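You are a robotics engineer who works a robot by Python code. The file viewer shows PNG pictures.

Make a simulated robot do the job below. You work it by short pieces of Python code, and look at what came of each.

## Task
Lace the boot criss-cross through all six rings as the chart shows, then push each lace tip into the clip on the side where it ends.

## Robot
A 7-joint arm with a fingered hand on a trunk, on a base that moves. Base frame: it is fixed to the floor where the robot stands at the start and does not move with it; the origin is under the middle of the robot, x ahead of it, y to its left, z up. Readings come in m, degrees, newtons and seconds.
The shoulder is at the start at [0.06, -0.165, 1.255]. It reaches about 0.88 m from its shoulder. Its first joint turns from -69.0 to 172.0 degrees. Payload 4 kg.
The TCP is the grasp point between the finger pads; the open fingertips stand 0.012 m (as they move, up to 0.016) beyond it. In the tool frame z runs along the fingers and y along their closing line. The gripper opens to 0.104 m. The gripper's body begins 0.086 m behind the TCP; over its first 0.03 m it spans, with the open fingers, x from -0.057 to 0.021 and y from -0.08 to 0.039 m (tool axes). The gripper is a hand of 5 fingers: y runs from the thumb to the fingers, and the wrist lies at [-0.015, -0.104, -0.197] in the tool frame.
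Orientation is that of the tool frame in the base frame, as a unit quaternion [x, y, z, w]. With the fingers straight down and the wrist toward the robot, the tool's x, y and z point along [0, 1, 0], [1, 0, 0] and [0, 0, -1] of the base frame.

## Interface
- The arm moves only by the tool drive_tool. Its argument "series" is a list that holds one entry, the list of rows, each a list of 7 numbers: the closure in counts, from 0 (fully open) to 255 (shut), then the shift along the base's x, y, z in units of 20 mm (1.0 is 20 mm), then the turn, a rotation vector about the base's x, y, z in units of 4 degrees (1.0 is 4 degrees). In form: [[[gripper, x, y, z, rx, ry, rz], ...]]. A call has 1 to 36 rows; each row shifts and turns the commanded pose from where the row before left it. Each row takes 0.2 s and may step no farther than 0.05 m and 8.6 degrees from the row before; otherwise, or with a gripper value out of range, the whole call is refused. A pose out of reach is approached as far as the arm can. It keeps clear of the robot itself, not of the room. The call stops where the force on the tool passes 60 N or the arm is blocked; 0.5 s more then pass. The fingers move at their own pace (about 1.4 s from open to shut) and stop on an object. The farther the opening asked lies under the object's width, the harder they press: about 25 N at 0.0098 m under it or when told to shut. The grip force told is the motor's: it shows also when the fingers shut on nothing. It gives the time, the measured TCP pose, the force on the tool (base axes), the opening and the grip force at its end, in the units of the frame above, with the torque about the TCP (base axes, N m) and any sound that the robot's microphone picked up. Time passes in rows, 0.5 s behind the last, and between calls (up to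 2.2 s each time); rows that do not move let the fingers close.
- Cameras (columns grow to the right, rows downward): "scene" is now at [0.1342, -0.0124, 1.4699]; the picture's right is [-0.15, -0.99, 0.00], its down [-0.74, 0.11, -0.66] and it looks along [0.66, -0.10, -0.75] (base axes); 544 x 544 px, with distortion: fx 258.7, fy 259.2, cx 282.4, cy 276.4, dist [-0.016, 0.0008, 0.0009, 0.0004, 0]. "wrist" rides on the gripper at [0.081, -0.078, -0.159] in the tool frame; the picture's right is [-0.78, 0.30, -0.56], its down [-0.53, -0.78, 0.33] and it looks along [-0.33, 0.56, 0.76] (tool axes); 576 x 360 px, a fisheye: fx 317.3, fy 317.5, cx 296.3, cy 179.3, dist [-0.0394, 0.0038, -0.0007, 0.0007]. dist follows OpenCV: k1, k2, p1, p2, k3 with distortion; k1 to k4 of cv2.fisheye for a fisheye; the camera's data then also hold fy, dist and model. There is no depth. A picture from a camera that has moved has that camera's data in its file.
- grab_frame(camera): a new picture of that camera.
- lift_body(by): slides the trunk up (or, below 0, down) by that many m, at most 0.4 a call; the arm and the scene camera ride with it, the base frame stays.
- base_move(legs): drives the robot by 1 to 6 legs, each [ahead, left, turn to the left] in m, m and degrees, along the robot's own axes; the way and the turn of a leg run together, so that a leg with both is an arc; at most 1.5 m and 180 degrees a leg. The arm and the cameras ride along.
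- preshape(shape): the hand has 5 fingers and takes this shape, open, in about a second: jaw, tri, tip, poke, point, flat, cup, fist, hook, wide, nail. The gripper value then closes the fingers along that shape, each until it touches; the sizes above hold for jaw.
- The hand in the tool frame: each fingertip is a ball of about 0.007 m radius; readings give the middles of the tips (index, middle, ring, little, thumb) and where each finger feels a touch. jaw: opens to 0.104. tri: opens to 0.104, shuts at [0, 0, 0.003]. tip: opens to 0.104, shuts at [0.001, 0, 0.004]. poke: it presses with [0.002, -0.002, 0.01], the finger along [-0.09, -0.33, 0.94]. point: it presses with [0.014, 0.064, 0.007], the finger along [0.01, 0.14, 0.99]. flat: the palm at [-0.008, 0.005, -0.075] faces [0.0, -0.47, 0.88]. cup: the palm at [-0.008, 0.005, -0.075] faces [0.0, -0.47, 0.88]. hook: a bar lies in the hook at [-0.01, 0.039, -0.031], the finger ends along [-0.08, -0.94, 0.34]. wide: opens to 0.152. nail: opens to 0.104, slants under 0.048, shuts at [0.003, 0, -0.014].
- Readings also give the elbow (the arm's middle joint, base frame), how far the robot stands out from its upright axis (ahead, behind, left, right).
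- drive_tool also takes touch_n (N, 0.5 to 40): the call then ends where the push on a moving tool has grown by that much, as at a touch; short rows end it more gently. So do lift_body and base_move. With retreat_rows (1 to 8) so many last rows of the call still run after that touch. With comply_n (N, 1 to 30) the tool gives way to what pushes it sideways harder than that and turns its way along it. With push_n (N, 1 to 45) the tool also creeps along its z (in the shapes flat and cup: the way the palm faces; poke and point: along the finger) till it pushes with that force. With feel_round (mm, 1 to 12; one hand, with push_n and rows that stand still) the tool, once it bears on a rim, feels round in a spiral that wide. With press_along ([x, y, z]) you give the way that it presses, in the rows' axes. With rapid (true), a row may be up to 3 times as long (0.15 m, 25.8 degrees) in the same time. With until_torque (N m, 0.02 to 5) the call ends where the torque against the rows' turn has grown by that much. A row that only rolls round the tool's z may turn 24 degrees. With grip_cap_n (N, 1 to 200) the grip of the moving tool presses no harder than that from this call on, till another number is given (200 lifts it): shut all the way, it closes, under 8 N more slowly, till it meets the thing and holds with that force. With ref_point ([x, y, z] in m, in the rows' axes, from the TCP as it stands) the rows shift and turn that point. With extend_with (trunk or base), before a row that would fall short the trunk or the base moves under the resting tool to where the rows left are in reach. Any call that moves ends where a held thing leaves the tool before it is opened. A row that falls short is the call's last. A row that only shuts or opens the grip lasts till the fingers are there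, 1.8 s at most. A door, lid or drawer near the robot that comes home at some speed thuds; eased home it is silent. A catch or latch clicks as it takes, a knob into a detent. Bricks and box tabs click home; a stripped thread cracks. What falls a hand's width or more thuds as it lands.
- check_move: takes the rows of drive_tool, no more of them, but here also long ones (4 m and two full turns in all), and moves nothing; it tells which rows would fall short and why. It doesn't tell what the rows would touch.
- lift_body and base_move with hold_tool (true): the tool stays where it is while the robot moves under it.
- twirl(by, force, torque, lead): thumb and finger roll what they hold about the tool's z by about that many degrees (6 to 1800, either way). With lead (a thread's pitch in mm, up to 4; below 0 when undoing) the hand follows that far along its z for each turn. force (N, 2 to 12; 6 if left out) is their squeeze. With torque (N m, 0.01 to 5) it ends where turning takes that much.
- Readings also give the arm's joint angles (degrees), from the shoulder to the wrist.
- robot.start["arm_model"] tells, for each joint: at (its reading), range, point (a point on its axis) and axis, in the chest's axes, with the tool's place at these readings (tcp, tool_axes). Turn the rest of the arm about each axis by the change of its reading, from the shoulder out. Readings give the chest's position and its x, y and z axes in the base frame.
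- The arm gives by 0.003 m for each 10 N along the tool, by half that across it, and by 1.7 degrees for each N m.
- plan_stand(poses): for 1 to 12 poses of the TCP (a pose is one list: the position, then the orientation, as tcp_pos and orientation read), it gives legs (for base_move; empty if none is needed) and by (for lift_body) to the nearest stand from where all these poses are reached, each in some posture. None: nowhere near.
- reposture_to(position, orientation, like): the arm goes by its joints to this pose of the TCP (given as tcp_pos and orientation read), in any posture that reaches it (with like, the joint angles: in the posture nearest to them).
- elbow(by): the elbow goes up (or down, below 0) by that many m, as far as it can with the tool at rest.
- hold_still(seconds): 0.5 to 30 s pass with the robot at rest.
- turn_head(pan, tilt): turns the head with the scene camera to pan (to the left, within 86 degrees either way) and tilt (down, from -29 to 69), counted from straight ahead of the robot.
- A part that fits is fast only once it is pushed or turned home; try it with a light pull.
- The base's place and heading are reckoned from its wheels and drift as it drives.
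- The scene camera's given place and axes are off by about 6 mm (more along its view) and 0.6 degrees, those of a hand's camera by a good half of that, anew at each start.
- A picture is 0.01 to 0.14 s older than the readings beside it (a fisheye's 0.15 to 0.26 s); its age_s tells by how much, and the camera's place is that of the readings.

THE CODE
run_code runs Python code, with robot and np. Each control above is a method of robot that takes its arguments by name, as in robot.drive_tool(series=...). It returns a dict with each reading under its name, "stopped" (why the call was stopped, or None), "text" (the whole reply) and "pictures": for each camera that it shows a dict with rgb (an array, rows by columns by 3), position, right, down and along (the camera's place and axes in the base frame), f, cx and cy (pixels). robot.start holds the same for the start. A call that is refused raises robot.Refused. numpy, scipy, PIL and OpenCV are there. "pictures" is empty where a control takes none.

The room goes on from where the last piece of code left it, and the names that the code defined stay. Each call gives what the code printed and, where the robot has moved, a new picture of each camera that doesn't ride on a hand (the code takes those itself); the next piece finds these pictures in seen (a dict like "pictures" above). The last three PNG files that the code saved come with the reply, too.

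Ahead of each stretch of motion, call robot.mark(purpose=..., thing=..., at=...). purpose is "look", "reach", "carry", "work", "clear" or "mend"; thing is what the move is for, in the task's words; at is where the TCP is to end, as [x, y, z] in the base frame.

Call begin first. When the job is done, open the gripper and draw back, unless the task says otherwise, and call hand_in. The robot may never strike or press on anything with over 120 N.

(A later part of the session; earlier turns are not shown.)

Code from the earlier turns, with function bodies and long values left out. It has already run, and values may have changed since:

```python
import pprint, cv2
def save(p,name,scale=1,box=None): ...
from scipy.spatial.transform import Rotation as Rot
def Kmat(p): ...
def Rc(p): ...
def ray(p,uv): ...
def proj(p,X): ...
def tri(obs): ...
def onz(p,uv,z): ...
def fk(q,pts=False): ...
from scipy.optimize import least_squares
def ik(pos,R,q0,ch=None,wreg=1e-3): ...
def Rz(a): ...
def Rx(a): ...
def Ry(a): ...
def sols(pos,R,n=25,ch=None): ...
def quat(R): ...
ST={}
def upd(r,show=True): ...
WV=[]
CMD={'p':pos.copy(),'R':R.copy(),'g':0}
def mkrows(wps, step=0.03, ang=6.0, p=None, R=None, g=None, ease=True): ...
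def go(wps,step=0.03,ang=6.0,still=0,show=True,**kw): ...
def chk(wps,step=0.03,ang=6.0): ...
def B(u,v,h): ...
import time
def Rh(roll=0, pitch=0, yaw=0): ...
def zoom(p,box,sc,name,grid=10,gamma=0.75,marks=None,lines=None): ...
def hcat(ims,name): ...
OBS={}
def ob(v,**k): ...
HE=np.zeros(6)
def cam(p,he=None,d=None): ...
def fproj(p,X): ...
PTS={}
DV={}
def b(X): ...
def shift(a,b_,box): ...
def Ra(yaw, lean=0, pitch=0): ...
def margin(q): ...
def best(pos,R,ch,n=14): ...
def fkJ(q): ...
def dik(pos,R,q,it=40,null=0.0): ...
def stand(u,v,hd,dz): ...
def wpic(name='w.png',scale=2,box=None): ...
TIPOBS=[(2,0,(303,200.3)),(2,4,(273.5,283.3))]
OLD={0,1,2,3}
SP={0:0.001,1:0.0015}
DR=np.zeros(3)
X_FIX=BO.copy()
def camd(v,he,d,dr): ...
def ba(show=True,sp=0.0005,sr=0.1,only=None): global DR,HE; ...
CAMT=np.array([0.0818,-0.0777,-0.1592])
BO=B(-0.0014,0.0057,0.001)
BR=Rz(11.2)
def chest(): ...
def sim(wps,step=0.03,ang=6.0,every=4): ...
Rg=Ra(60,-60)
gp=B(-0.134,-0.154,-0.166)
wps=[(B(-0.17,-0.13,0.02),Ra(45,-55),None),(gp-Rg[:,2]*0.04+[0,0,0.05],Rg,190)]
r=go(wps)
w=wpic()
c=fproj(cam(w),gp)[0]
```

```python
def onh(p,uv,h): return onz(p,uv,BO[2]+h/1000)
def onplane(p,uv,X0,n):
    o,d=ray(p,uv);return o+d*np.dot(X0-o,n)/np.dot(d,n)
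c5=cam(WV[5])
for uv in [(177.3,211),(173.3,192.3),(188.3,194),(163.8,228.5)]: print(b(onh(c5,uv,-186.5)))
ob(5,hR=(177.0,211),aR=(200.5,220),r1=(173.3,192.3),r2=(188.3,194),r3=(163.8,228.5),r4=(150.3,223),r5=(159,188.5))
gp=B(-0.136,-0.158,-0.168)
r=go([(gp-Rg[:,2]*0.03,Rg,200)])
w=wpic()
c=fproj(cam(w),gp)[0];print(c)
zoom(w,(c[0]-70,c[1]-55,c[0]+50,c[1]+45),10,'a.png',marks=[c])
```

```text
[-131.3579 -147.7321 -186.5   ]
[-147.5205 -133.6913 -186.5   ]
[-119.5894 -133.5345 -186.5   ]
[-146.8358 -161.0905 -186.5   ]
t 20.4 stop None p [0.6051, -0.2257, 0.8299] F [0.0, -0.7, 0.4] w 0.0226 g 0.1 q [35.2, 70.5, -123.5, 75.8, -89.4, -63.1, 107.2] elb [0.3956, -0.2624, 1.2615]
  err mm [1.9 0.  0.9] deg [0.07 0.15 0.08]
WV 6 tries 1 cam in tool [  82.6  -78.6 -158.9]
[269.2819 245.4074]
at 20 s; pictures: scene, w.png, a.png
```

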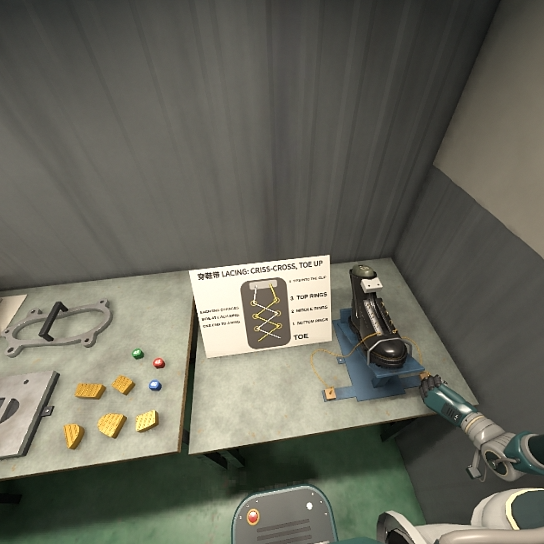

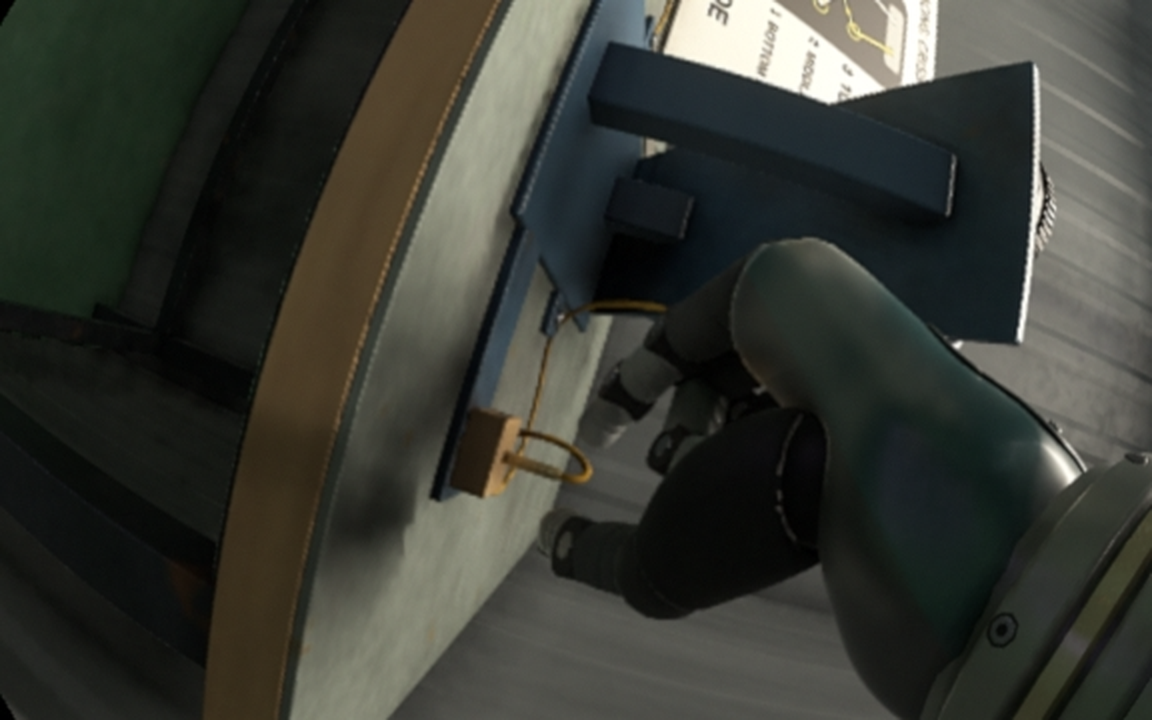

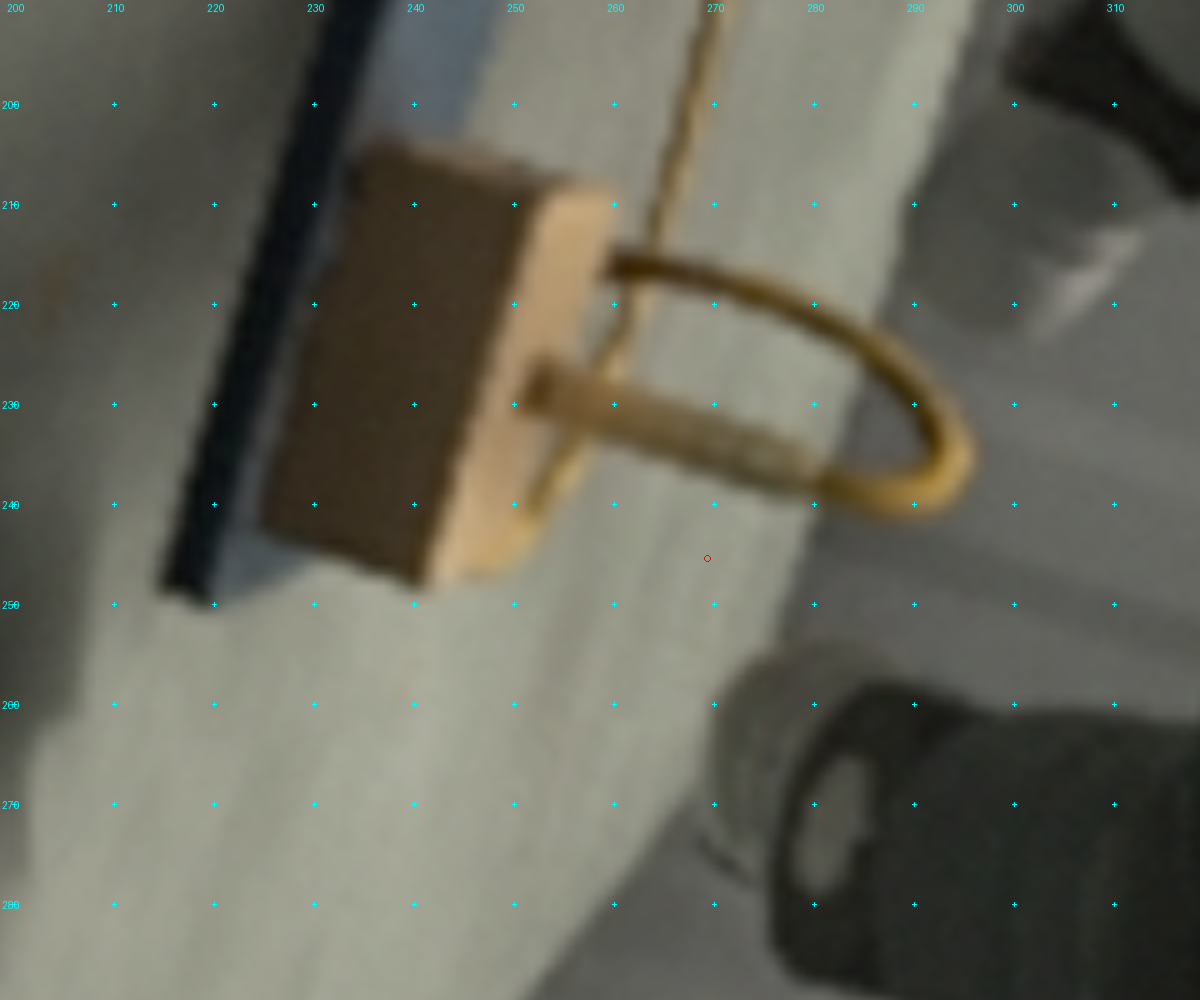

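```python
ob(6,hR=(252.5,228.7),aR=(280.3,237),r1=(253,208),r2=(260.3,208.3),r3=(241,248.8),r4=(224.3,242.3),r5=(235.5,203.5))
ob(5,pl=(142.2,228.8));ob(6,pl=(214.3,249))
print(WV[6]['tips'],WV[5]['tips'])
for v in (5,6):
    p=WV[v];tcp=p['position']-p['R']@CAMT
    print(fproj(cam(p),np.array([tcp+p['R']@np.array(p['tips'][k]) for k in (0,4)])), 'tcp from cam - cmd',(tcp-p['cmd'][0])*1000,'read-cmd',(p['tcp']-p['cmd'][0])*1000)
ba(only=['hR','aR','r1','r2','r3','r4','r5','pl','hL','hc1','hc2'])
hcat([zoom(WV[5],(260,180,320,295),9,None,gamma=0.5),zoom(WV[6],(260,180,320,295),9,None,gamma=0.5)],'a.png')
```

```text
[[-0.0005, 0.017, 0.0042], [-0.0095, -0.0044, -0.0471], [-0.0253, -0.0064, -0.0559], [-0.0372, -0.0078, -0.0619], [-0.0005, -0.0193, 0.0028]] [[0.0011, 0.0176, 0.0052], [-0.0087, -0.0045, -0.0487], [-0.0253, -0.0064, -0.0559], [-0.0362, -0.0076, -0.0628], [0.001, -0.0172, 0.002]]
[[294.4198 215.2341]
 [280.3992 263.025 ]] tcp from cam - cmd [2.0876 1.5818 0.002 ] read-cmd [2.1907 1.1027 0.    ]
[[297.8157 217.2489]
 [281.5014 267.7821]] tcp from cam - cmd [ 1.5049 -0.7738  0.0392] read-cmd [1.8774 0.0059 0.9   ]
HE [-0.2504 -0.7065  1.4804] [-0.4075  0.2508  0.2067] sd [1.0852 0.9467 1.5179] [0.1942 0.2397 0.2748] rms 0.6249323441062343 DR [3.334  4.4526] 0.4206774851741438
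 view 0 [-0.34 -0.02 -0.55] [-0.06  0.02 -0.03]
 view 1 [-3.81  1.07  1.02] [-0.08  0.02 -0.  ]
 view 2 [ 0.29 -0.03 -0.38] [ 0.23 -0.    0.03]
 view 3 [ 0.07 -0.07  0.08] [-0.02 -0.03 -0.01]
 view 4 [-0.   -0.    0.31] [-0.   -0.01 -0.  ]
 view 5 [-0.02 -1.38  0.09] [-0.05  0.   -0.01]
 view 6 [ 0.02  1.38 -0.09] [0.02 0.   0.01]
hL [-133.2  152.7 -185.6] sd [2.  3.  2.4] res [0.8, 0.3, 0.6]
hc1 [-146.6  139.4 -188.1] sd [2.  3.  2.3] res [0.8, 0.4, 0.4]
hc2 [-146.9  168.5 -187.9] sd [2.  3.  2.3] res [0.3, 0.3, 0.6]
hR [-143.9 -148.1 -181. ] sd [4.  1.1 1.3] res [0.5, 0.4]
aR [-142.6 -147.9 -161.9] sd [3.9 1.1 1. ] res [0.0, 0.0]
r1 [-156.2 -134.5 -182.3] sd [3.8 1.1 1.3] res [0.2, 0.2]
r2 [-128.3 -134.7 -182.7] sd [4.3 1.2 1.3] res [0.1, 0.1]
r3 [-155.3 -161.2 -182.3] sd [3.9 1.1 1.3] res [0.4, 0.4]
r4 [-155.8 -161.1 -193.7] sd [4.  1.1 1.5] res [0.0, 0.0]
r5 [-157.2 -135.3 -193.6] sd [3.9 1.2 1.5] res [0.4, 0.3]
pl [-156.8 -167.3 -198.6] sd [4.1 1.1 1.6] res [0.1, 0.1]
at 20 s; pictures: a.png
```

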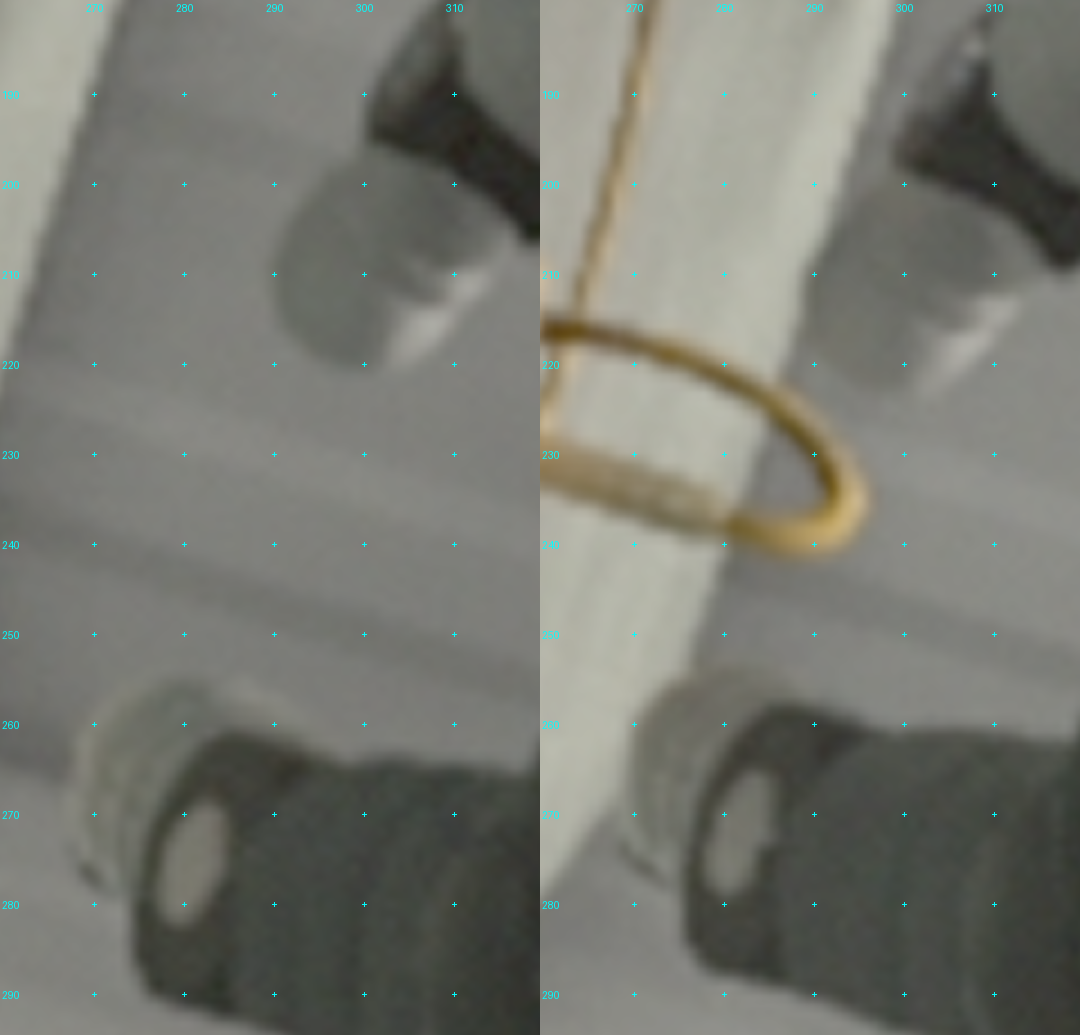

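```python
OFF=np.array([0.0018,0.0004,0.0002])
def camc(v,off=None):
    p=dict(WV[v]);off=OFF if off is None else off
    p['position']=p['cmd'][0]+off+p['R']@CAMT
    return cam(p)
for n in ['hR','aR','r1','r2','r3','r4','r5','pl']:
    X,e=tri([(camc(v),OBS[n][v]) for v in (5,6)]);print(n,np.round(b(X),1),e)
# far features: shift between the views tells the real baseline direction
g5,g6=[cv2.cvtColor(WV[v]['rgb'],cv2.COLOR_RGB2GRAY) for v in (5,6)]
hcat([zoom(WV[5],(160,0,470,170),2,None,gamma=0.5,grid=20),zoom(WV[6],(240,0,550,190),2,None,gamma=0.5,grid=20)],'a.png')
for v in (4,5,6): print(WV[v]['position'],WV[v]['tcp'],WV[v]['cmd'][0])
print(ST['r']['text'])
```

```text
hR [-144.8 -147.9 -180.6] [array([-0.2,  0.8]), array([ 0.2, -0.9])]
aR [-143.3 -147.8 -161.6] [array([-0.1,  0.4]), array([ 0.1, -0.4])]
r1 [-156.9 -134.4 -181.9] [array([-0. ,  0.3]), array([ 0.1, -0.3])]
r2 [-129.  -134.6 -182.3] [array([-0.1,  0.5]), array([ 0.1, -0.5])]
r3 [-156.3 -161.  -181.8] [array([-0.2,  0.7]), array([ 0.2, -0.8])]
r4 [-156.9 -160.8 -193.2] [array([-0.1,  0.4]), array([ 0.1, -0.4])]
r5 [-158.  -135.3 -193.1] [array([-0. ,  0.1]), array([ 0. , -0.1])]
pl [-157.9 -167.  -198. ] [array([-0.1,  0.4]), array([ 0.1, -0.5])]
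[0.6349 0.0456 1.1867] [ 0.745  -0.1086  1.139 ] [ 0.745  -0.1086  1.139 ]
[ 0.4041 -0.2338  0.8949] [ 0.5984 -0.2175  0.886 ] [ 0.5962 -0.2186  0.886 ]
[ 0.4105 -0.2427  0.8383] [ 0.6051 -0.2257  0.8299] [ 0.6032 -0.2257  0.829 ]
time_s: 20.4
tcp_pos: [0.6051, -0.2257, 0.8299]
orientation: [0.141, 0.855, -0.081, 0.492]
contact_force: [0.0, -0.7, 0.4]
moment: [0.01, 0.01, -0.02]
width: 0.0226
grasp_force: 0.1
shape: tip
fingertips: [[-0.0005, 0.017, 0.0042], [-0.0095, -0.0044, -0.0471], [-0.0253, -0.0064, -0.0559], [-0.0372, -0.0078, -0.0619], [-0.0005, -0.0193, 0.0028]]
joint angles: [35.2, 70.5, -123.5, 75.8, -89.4, -63.1, 107.2]
elbow: [0.3956, -0.2624, 1.2615]
joints allow a turn about the tool's z of: [100.0, -50.0]
trunk travel left (down, up): [-0.872, 0.038]
robot x, y, heading: [0.1771, 0.1759, 11.6]
stands out: [0.362, 0.24, 0.24, 0.552]
chest position: [0.1798, 0.1765, 1.3747]
chest axes: [[0.9804, 0.1971, -0.0008], [-0.1971, 0.9804, 0.0041], [0.0016, -0.0039, 1.0]]
head pan, tilt: [-8.5, 48.3]
at 20 s; pictures: a.png
```

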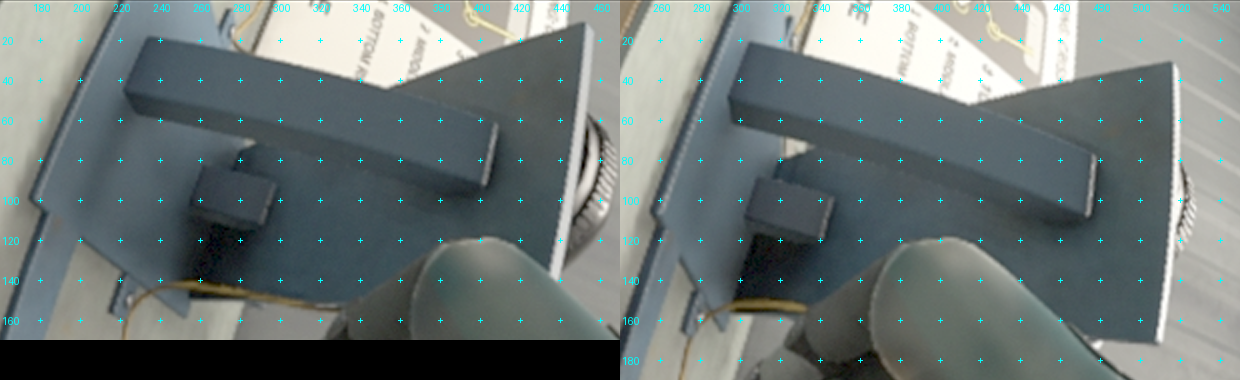

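```python
def spic(n=4):
    ps=[robot.grab_frame(camera='scene')['pictures']['scene'] for i in range(n)]
    p=dict(ps[-1]);p['rgb']=np.mean([x['rgb'] for x in ps],0).round().astype(np.uint8);return p
s3=spic()
names=['CL','CR','EL','ER','hL','hc1','hc2','screw','chart','plate','hR','r1','r2','r3','pl']
uv=proj(s3,np.array([PTS[n] for n in names]))
for n,x in zip(names,uv): print(n,np.round(x,1))
p=WV[6];tp=proj(s3,np.array([p['cmd'][0]+OFF+p['R']@np.array(t) for t in [(0,0.018,0.004),(0,-0.018,0.003)]]));print(tp)
zoom(s3,(315,330,460,410),9,'a.png',marks=np.vstack([uv,tp]))
zoom(s3,(345,265,415,350),12,'b.png',marks=uv)
zoom(WV[4],(0,265,80,360),10,'c.png',marks=fproj(cam(WV[4]),np.array([PTS[n] for n in ['hR','aR','r1','r2','r3','pl']])))
```

```text
CL [367.  283.3]
CR [376.3 282.3]
EL [377.5 332. ]
ER [392.1 329.9]
hL [327.8 391.6]
hc1 [333.3 395.9]
hc2 [323.6 397.5]
screw [337.8 358.4]
chart [329.6 339. ]
plate [321.5 399.9]
hR [425.5 379.2]
r1 [423.2 384.2]
r2 [418.7 375. ]
r3 [431.3 382.5]
pl [431.1 384.6]
[[423.9243 377.1243]
 [437.0477 381.8404]]
at 20 s; pictures: a.png, b.png, c.png
```

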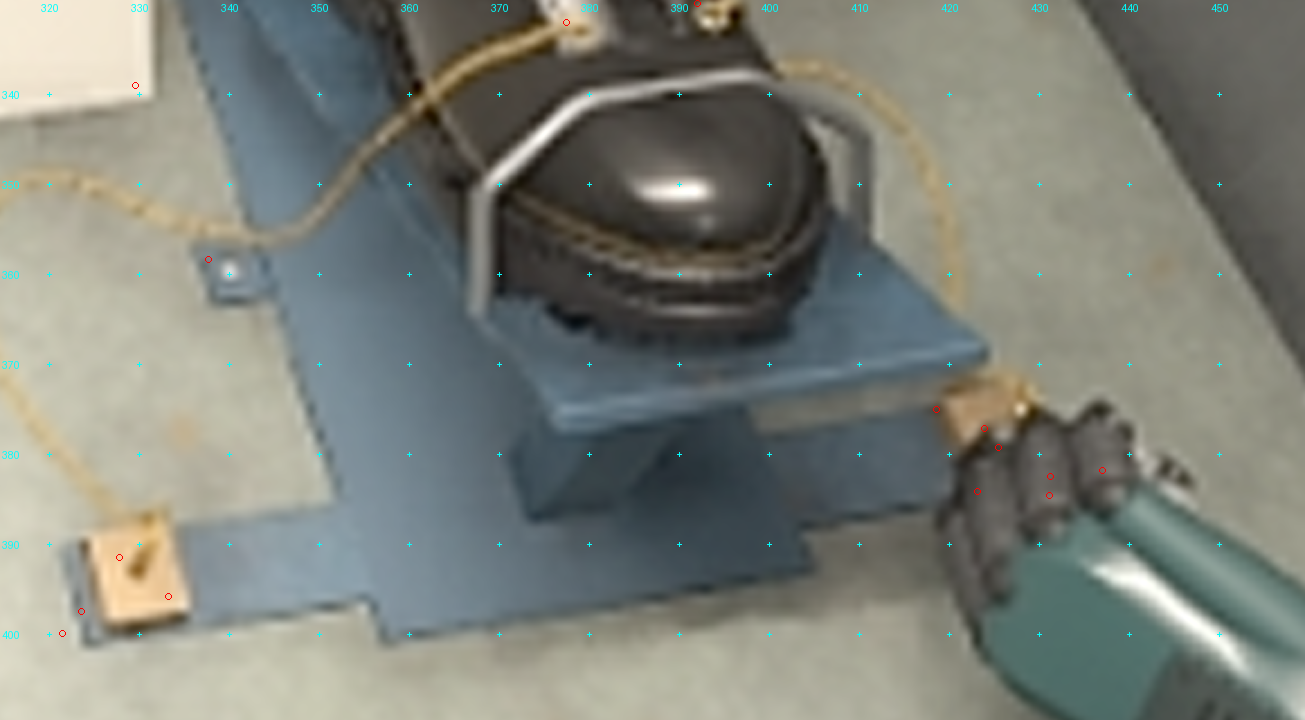

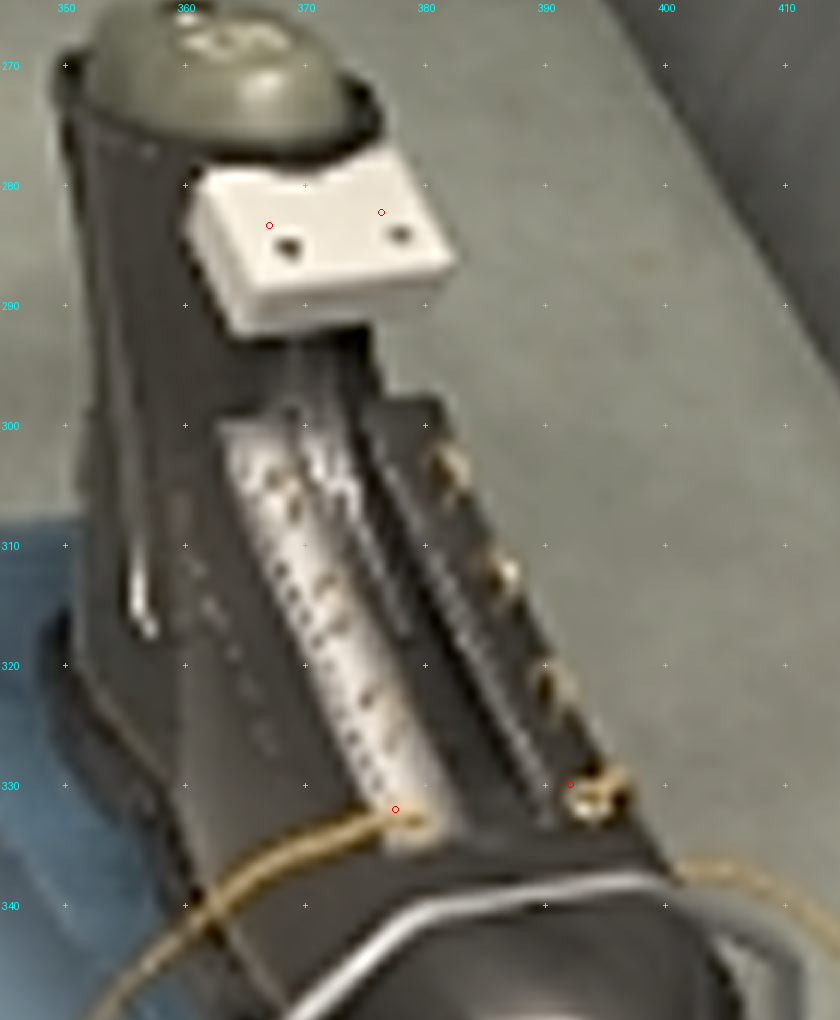

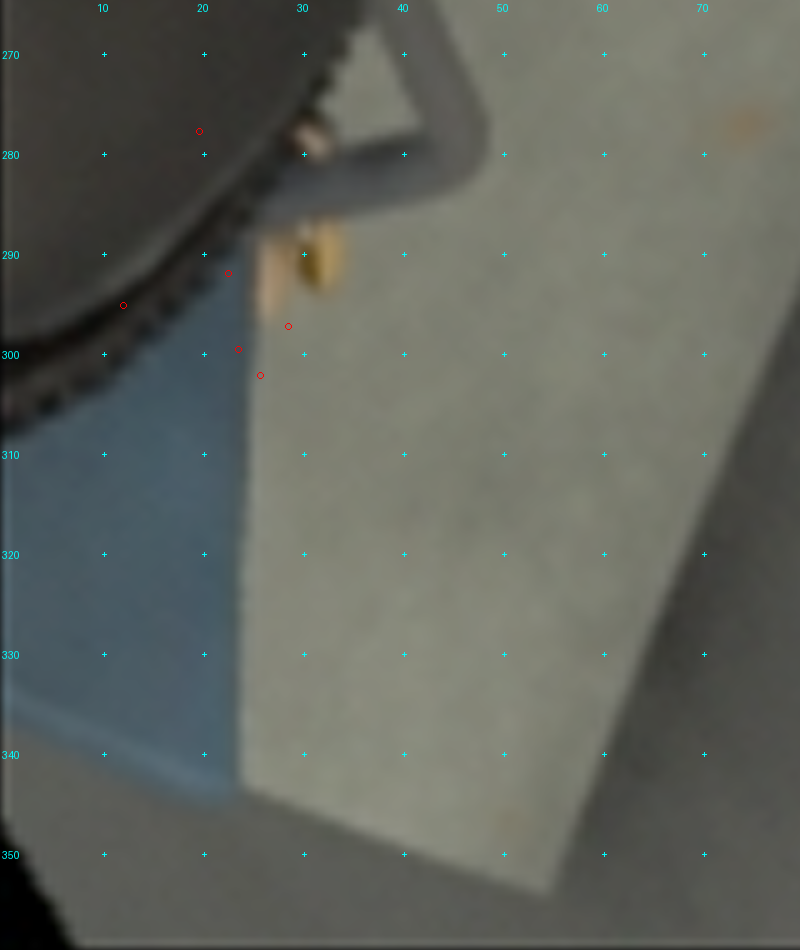

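```python
for n in ['hR','aR','r1','r2','r3','r4','r5','pl']: OBS.pop(n,None)
# camera in tool frame
RCT=Rot.from_matrix(np.array([p['R'].T@Rc(p) for p in WV])).mean().as_matrix()
def toolcam():
    p=dict(WV[6]);p.update(position=CAMT.copy(),right=RCT[:,0],down=RCT[:,1],along=RCT[:,2]);return cam(p)
TC=toolcam()
print(fproj(TC,np.array([[0,0,0.0035],[0,0.018,0.004],[0,-0.018,0.003]])))
# shift the tool camera so that the pinch falls on its measured pixel
PIN=np.array([0,0,0.0035]);o,d=ray(TC,(290,238.6));sh=PIN-(o+d*np.dot(PIN-o,d));print('shift',sh*1000)
TC['position']=TC['position']+sh
def camat(p_,R_):
    q=dict(TC);q['position']=p_+R_@TC['position']
    for k in ['right','down','along']: q[k]=R_@TC[k]
    return q
def cc(v): # camera of view v in the frame of the commanded pose
    return camat(WV[v]['cmd'][0],WV[v]['R'])
c6=cc(6)
def at_dist(c,uv,dist):
    o,d=ray(c,uv);return o+d*dist
U=BR[:,0];V=BR[:,1];H=np.array([0,0,1.])
X0=B(-0.134,0,0)-OFF
top=onplane(c6,(280.3,237),X0,U);base=onplane(c6,(252.5,228.7),X0,U)
print(b(top),b(base),np.linalg.norm(onplane(c6,(253,208),X0-U*0.014,U)-onplane(c6,(241,248.8),X0-U*0.014,U)))
gpt=np.r_[(top[:2]*2+base[:2])/3,top[2]-0.004]
tgt=gpt-Rg@np.array([0,0,0.003]);print(b(tgt),b(CMD['p']))
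r=go([(tgt,Rg,215)],step=0.012)
w=wpic()
zoom(w,(230,190,340,290),10,'a.png',marks=[(290,238.6)]+list(fproj(cc(-1),np.array([top,base]))),gamma=0.6)
```

```text
[[289.3369 239.1785]
 [297.3365 215.0493]
 [280.6836 265.0703]]
shift [ 0.1561 -0.4366  0.2872]
[-135.8434 -149.9407 -162.4487] [-135.8434 -150.5463 -182.522 ] 0.028025121247995416
[-138.0934 -148.8435 -164.9487] [-158.5    -145.0096 -153.    ]
t 21.4 stop None p [0.6247, -0.2253, 0.8178] F [0.2, 0.7, 0.1] w 0.0158 g 0.1 q [35.2, 67.5, -122.7, 70.9, -89.3, -61.8, 109.8] elb [0.4028, -0.2552, 1.2519]
  err mm [0.7 0.2 0.7] deg [0.07 0.15 0.08]
WV 7 tries 6 cam in tool [  82.3  -77.  -158.5]
at 21 s; pictures: scene, w.png, a.png
```

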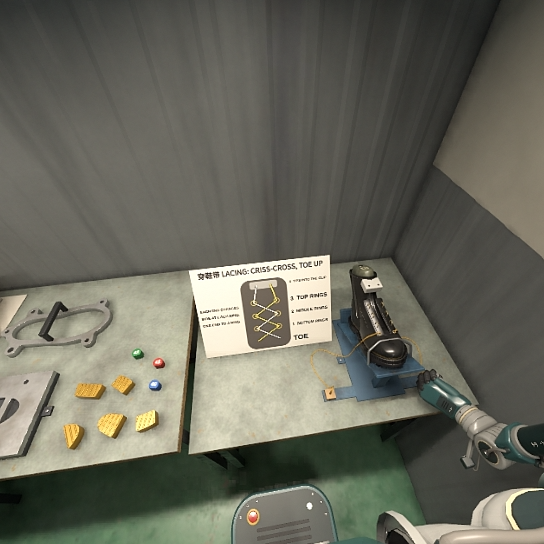

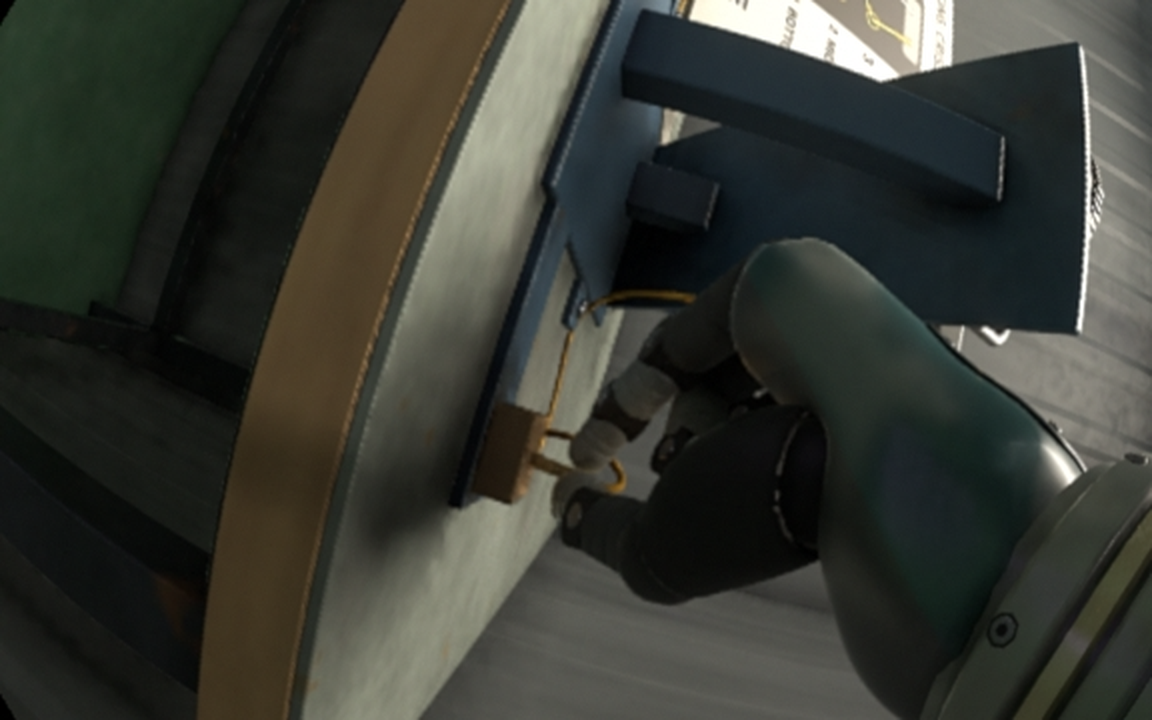

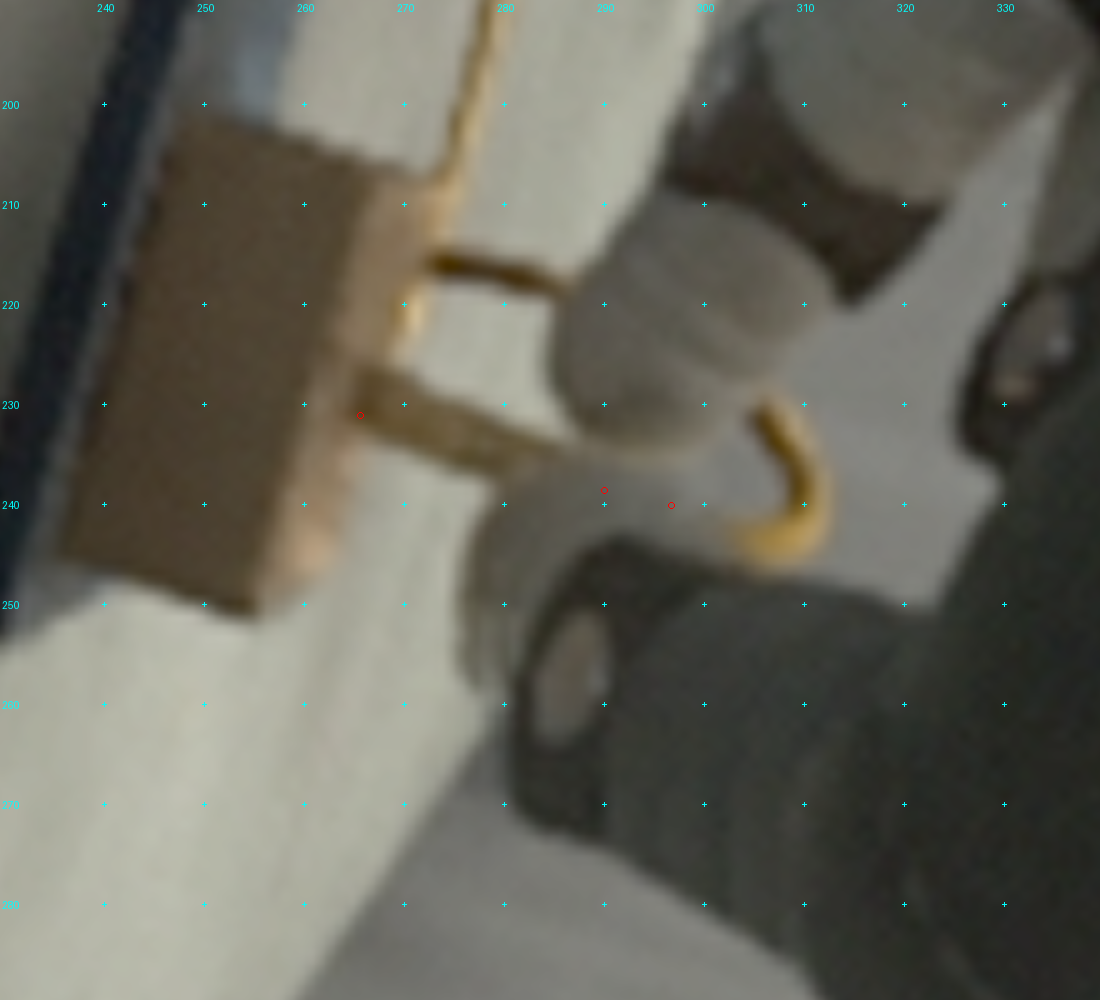

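```python
r=go([(None,None,255)],still=2,grip_cap_n=12);print(r['text'])
w=wpic(None)
a=zoom(w,(230,190,330,280),6,None,marks=[(290,238.6)],gamma=0.6)
robot.mark(purpose='carry',thing='the right lace tip',at=(CMD['p']+[0,0,0.03]).tolist())
r=go([(CMD['p']+[0,0,0.03],None,None)],step=0.008)
w=wpic()
hcat([a,zoom(w,(210,190,330,280),6,None,marks=[(290,238.6)],gamma=0.6)],'a.png')
```

```text
t 22.9 stop None p [0.6242, -0.2234, 0.8183] F [-2.8, 2.8, 0.6] w 0.0002 g 5.0 q [35.2, 67.5, -122.7, 71.1, -89.4, -61.9, 109.8] elb [0.4028, -0.2552, 1.2519]
  err mm [0.2 2.1 1.2] deg [0.13 0.3  0.24]
time_s: 22.9
tcp_pos: [0.6242, -0.2234, 0.8183]
orientation: [0.14, 0.856, -0.08, 0.491]
contact_force: [-2.8, 2.8, 0.6]
mean force: [-0.52, 1.04, 0.37]
moment: [-0.02, -0.02, 0.05]
width: 0.0002
grasp_force: 5.0
shape: tip
fingertips: [[0.0022, 0.0032, 0.004], [-0.009, -0.0036, -0.0522], [-0.0247, -0.0067, -0.0589], [-0.0364, -0.0074, -0.0648], [0.001, -0.0059, 0.0012]]
touch: [[0.0012, 0.0006, 0.0061], -, -, -, -]
joint angles: [35.2, 67.5, -122.7, 71.1, -89.4, -61.9, 109.8]
elbow: [0.4028, -0.2552, 1.2519]
joints allow a turn about the tool's z of: [100.0, -50.0]
trunk travel left (down, up): [-0.872, 0.038]
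robot x, y, heading: [0.177, 0.176, 11.6]
stands out: [0.373, 0.24, 0.24, 0.55]
chest position: [0.1792, 0.1746, 1.3758]
chest axes: [[0.9804, 0.1971, -0.0007], [-0.1971, 0.9804, 0.0035], [0.0014, -0.0033, 1.0]]
head pan, tilt: [-8.5, 48.3]
WV 8 tries 1 cam in tool [  81.5  -78.7 -158. ]
t 24.2 stop None p [0.6261, -0.2261, 0.849] F [0.0, -0.9, 0.0] w 0.0002 g 11.7 q [38.5, 73.5, -122.0, 78.7, -91.2, -58.8, 107.3] elb [0.3921, -0.2742, 1.2784]
  err mm [ 2.1 -0.6  1.9] deg [-0.09  0.18  0.12]
WV 9 tries 1 cam in tool [  82.6  -76.6 -159.6]
at 24 s; pictures: scene, w.png, a.png
```

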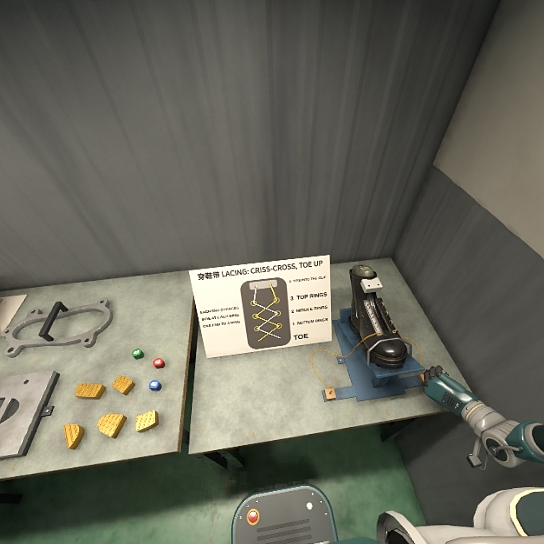

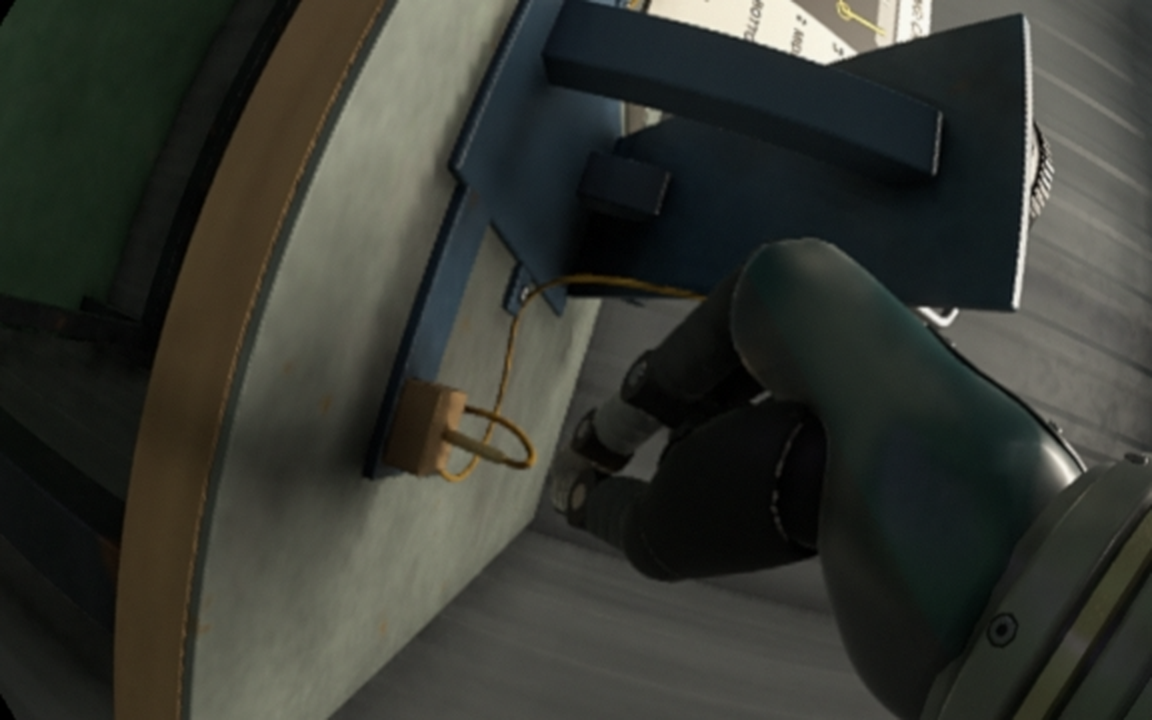

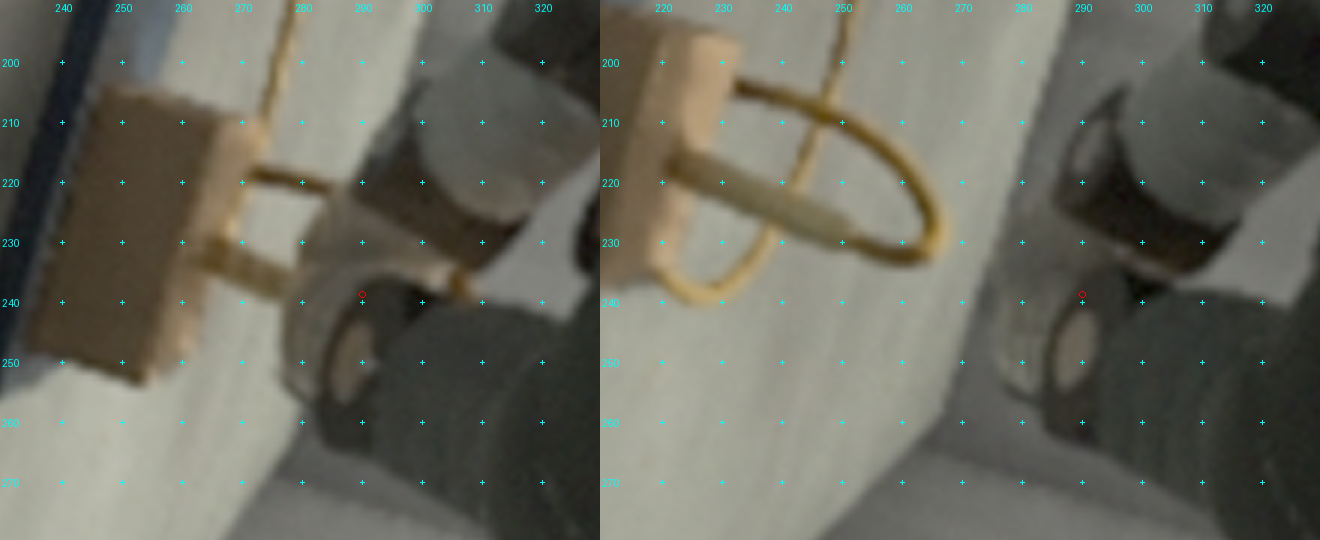

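```python
hcat([zoom(WV[7],(225,190,285,260),10,None,gamma=0.6),zoom(WV[9],(180,180,270,250),10,None,gamma=0.6)],'a.png')
hcat([zoom(WV[0],(290,140,350,195),10,None,gamma=0.6),zoom(WV[0],(238,305,298,360),10,None,gamma=0.6)],'b.png')
print(WV[0]['tips'],fproj(TC,np.array(WV[0]['tips'])))
for v in (5,6,7,8,9): print(v,b(WV[v]['position']),b(WV[v]['tcp']+WV[v]['R']@CAMT),b(WV[v]['cmd'][0]+WV[v]['R']@CAMT),np.round(Rot.from_matrix(Rc(WV[v])@(Rg@RCT).T).as_rotvec(degrees=True),2))
```

```text
[[0.0059, 0.058, 0.0034], [-0.0111, 0.0594, 0.0044], [-0.0284, 0.0585, -0.0005], [-0.0431, 0.0576, -0.0184], [0.0002, -0.0594, 0.0019]] [[308.3351 162.3541]
 [325.8598 174.2325]
 [347.0128 185.4767]
 [377.6193 189.2231]
 [259.1889 328.8575]]
5 [-355.4025 -114.2731  -87.1   ] [-355.3944 -114.763   -87.102 ] [-357.7576 -115.4193  -87.102 ] [ 0.1  -0.02  0.27]
6 [-350.853  -124.2467 -143.7   ] [-350.3361 -123.5541 -142.8392] [-352.179  -123.1953 -143.7392] [0.05 0.26 0.13]
7 [-330.4132 -126.5609 -155.7   ] [-331.0317 -126.9687 -154.9392] [-331.7724 -127.0292 -155.6879] [0.12 0.14 0.12]
8 [-330.6085 -127.0319 -154.3   ] [-331.1919 -125.5687 -153.9585] [-331.8112 -127.5901 -155.2071] [0.15 0.08 0.21]
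9 [-329.9422 -126.7561 -124.1   ] [-329.8206 -128.1423 -123.609 ] [-331.7792 -127.146  -125.5577] [-0.05  0.16  0.05]
at 24 s; pictures: a.png, b.png
```

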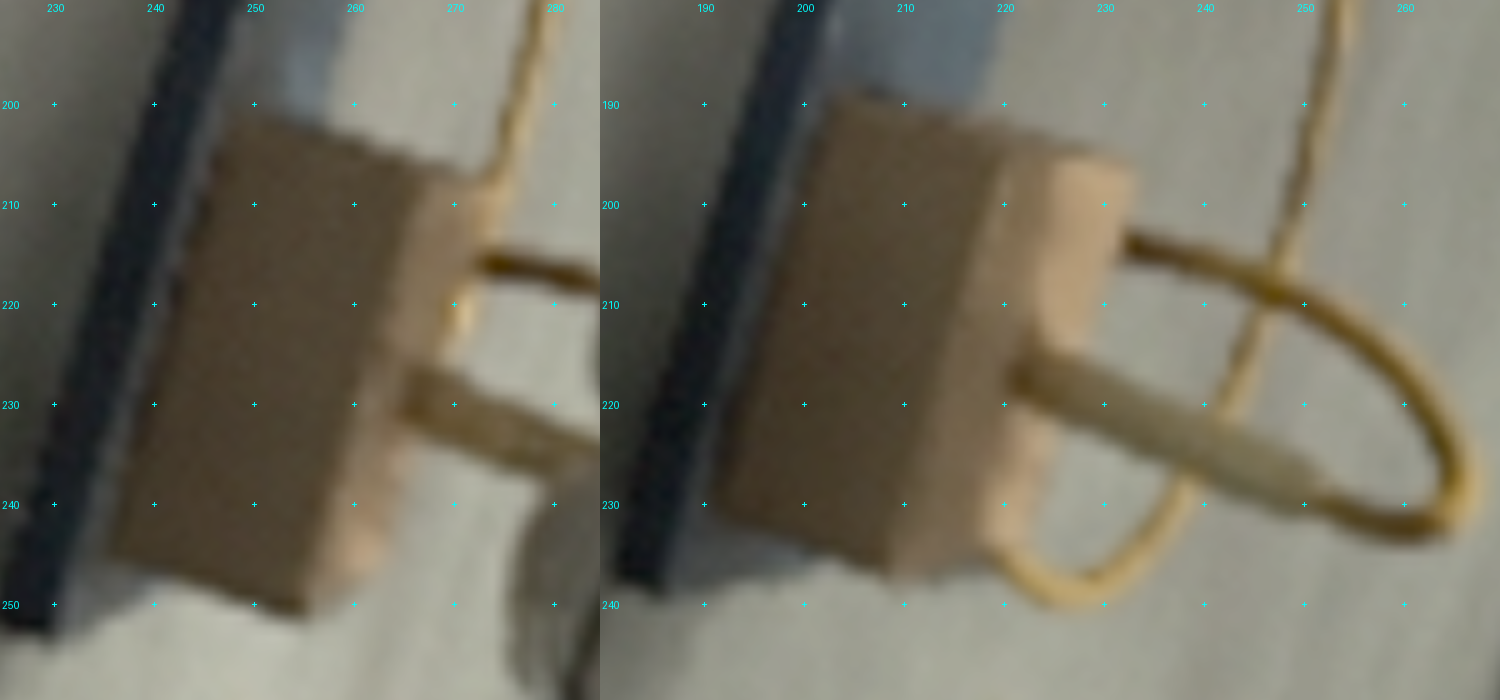

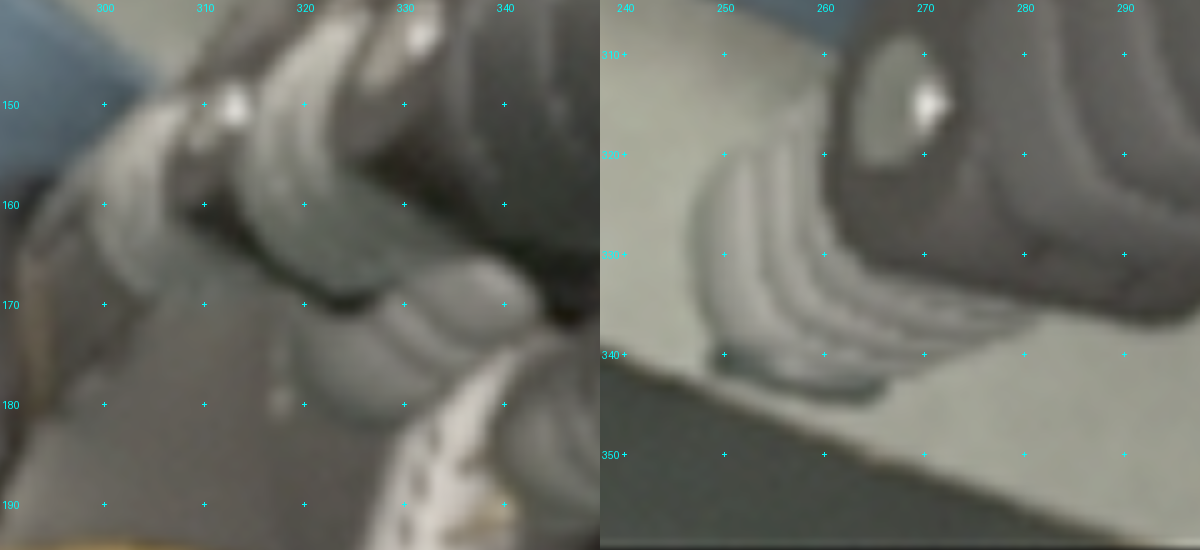

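```python
ob(5,hR=(177.0,211),r1=(173.3,192.3),r2=(188.3,194),r3=(163.8,228.5),r4=(150.3,223),r5=(159,188.5),pl=(142.2,228.8))
ob(6,hR=(252.5,228.7),r1=(253,208),r2=(260.3,208.3),r3=(241,248.8),r4=(224.3,242.3),r5=(235.5,203.5),pl=(214.3,249))
ob(7,hR=(265.5,229.3),r1=(267.3,206.3),r3=(255.3,251.7),r4=(235.3,245),r5=(247,200.5))
ob(9,hR=(221.8,217.2),r1=(220.5,193.5),r2=(233.2,196),r3=(208.3,237.3),r4=(190,231),r5=(202.7,188.7),pl=(181.3,238.5))
for nm,fn in [('given',lambda v:cam(WV[v])),('cmd',lambda v:camc(v))]:
  for vs in [(5,6),(7,9),(5,9),(6,7),(6,9),(5,7),(5,6,7,9)]:
    X=[tri([(fn(v),OBS[n][v]) for v in vs])[0] for n in ['hR','r1','r3','r4','r5']]
    print(nm,vs,np.round(b(X[0]),1),'width',round(np.linalg.norm(X[1]-X[2])*1000,1))
ob(4,r3=(26.5,297))
TIPOBS=[(2,0,(303,200.3)),(2,4,(273.5,283.3)),(0,0,(308,160)),(0,4,(259.3,330)),(6,0,(299,213.3)),(6,4,(280,266))]
ba(sp=0.0008,only=['hR','aR','r1','r2','r3','r4','r5','pl','hL','hc1','hc2','L1t','R1t','L3t','R3t'])
```

```text
given (5, 6) [-143.1 -148.1 -181.2] width 26.7
given (7, 9) [-119.3 -151.4 -184.6] width 29.1
given (5, 9) [-162.3 -145.2 -172.5] width 23.5
given (6, 7) [-149.2 -147.9 -180.3] width 24.0
given (6, 9) [-112.  -153.7 -186.6] width 31.5
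given (5, 7) [-142.5 -147.  -181.6] width 26.0
given (5, 6, 7, 9) [-140.6 -148.6 -181. ] width 26.6
cmd (5, 6) [-144.8 -147.9 -180.6] width 26.6
cmd (7, 9) [-129.4 -150.5 -182.9] width 27.7
cmd (5, 9) [-155.5 -147.  -175.6] width 24.4
cmd (6, 7) [-141.3 -148.4 -181.3] width 26.6
cmd (6, 9) [-125.5 -151.5 -184. ] width 29.4
cmd (5, 7) [-143.7 -147.6 -181.1] width 25.8
cmd (5, 6, 7, 9) [-142.7 -148.5 -180.7] width 26.3
HE [-1.1553  0.1114  2.9561] [-0.4921  0.4402  0.1072] sd [0.7281 0.8549 1.2007] [0.183  0.171  0.1897] rms 0.666214811997808 DR [3.0576 3.5572] 0.4364782535354857
 view 0 [-0.19 -0.27 -0.41] [-0.07  0.01 -0.03]
 view 1 [-3.37  0.17  2.15] [-0.08  0.02 -0.  ]
 view 2 [ 0.59  0.17 -0.86] [0.22 0.   0.03]
 view 3 [ 0.21 -0.04  0.16] [-0.01 -0.03  0.  ]
 view 4 [-0.18 -0.11  0.47] [-0.02  0.01 -0.01]
 view 5 [ 0.25 -1.09  1.83] [-0.02 -0.02 -0.01]
 view 6 [0.11 1.5  0.1 ] [-0.01 -0.01  0.01]
 view 7 [ 0.29 -1.11 -0.03] [ 0.01 -0.    0.  ]
 view 9 [-0.5   0.96 -2.52] [0.01 0.01 0.01]
L3t [29.7 17.3  5.6] sd [1.6 1.2 1.5] res [0.8, 0.5, 0.1]
L1t [-30.8  17.    4.9] sd [1.3 1.2 1.4] res [0.5, 0.2, 0.3]
R3t [ 29.8 -24.3   5.9] sd [1.6 1.4 1.4] res [0.3, 0.2, 0.7]
R1t [-30.6 -24.3   5.4] sd [1.4 1.4 1.4] res [0.4, 0.1, 0.4]
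hL [-133.5  149.3 -187.5] sd [1.9 1.5 2.3] res [0.8, 0.3, 0.6]
hc1 [-147.   136.  -189.9] sd [1.9 1.5 2.3] res [0.8, 0.4, 0.4]
hc2 [-147.3  165.1 -189.9] sd [2.  1.5 2.2] res [0.3, 0.3, 0.6]
hR [-134.4 -150.3 -182.3] sd [3.  0.8 0.9] res [0.8, 0.3, 0.2, 0.4]
r1 [-147.7 -135.9 -183.6] sd [2.8 0.8 0.9] res [0.3, 0.2, 0.1, 0.2]
r2 [-119.3 -136.2 -183.5] sd [3.6 0.9 1.1] res [0.2, 0.2, 0.4]
r3 [-148.3 -163.1 -182.8] sd [2.  0.7 0.8] res [0.3, 0.7, 0.6, 0.4, 0.1]
r4 [-148.4 -163.3 -194.9] sd [3.  0.7 1. ] res [0.4, 0.1, 0.2, 0.6]
r5 [-147.3 -136.7 -195.8] sd [2.9 0.9 1. ] res [0.8, 0.4, 0.7, 0.4]
pl [-148.2 -169.9 -200.1] sd [3.4 0.8 1.3] res [0.4, 0.3, 0.7]
at 24 s; pictures: none, as the robot has not moved
```

```python
robot.mark(purpose='mend',thing='the right lace tip',at=tgt.tolist())
r=go([(CMD['p']-[0,0,0.005],None,200)],still=3);print(r['fingertips'])
ims=[]
for i in range(4):
    rr=robot.grab_frame(camera='wrist');p=rr['pictures']['wrist'];ims.append(zoom(p,(265,190,325,290),5,None,gamma=0.6));print(p['position'],p['age_s'],rr['text']);time.sleep(0.6)
hcat(ims,'a.png')
```

```text
t 25.5 stop None p [0.6246, -0.2223, 0.8424] F [0.1, -0.2, -0.2] w 0.0223 g 0.0 q [37.8, 72.5, -122.0, 77.6, -91.0, -59.3, 107.7] elb [0.3935, -0.2678, 1.2732]
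  err mm [0.6 3.2 0.3] deg [-0.03  0.17  0.02]
[[0.0, 0.0179, 0.0033], [-0.0097, -0.0042, -0.0466], [-0.025, -0.0071, -0.0561], [-0.0371, -0.0082, -0.061], [-0.0009, -0.0192, 0.0035]]
[ 0.4312 -0.2413  0.8531] 0.251 taken
[ 0.4312 -0.2413  0.8531] 0.251 taken
[ 0.4312 -0.2413  0.8531] 0.251 taken
[ 0.4312 -0.2413  0.8531] 0.251 taken
at 25 s; pictures: scene, a.png
```

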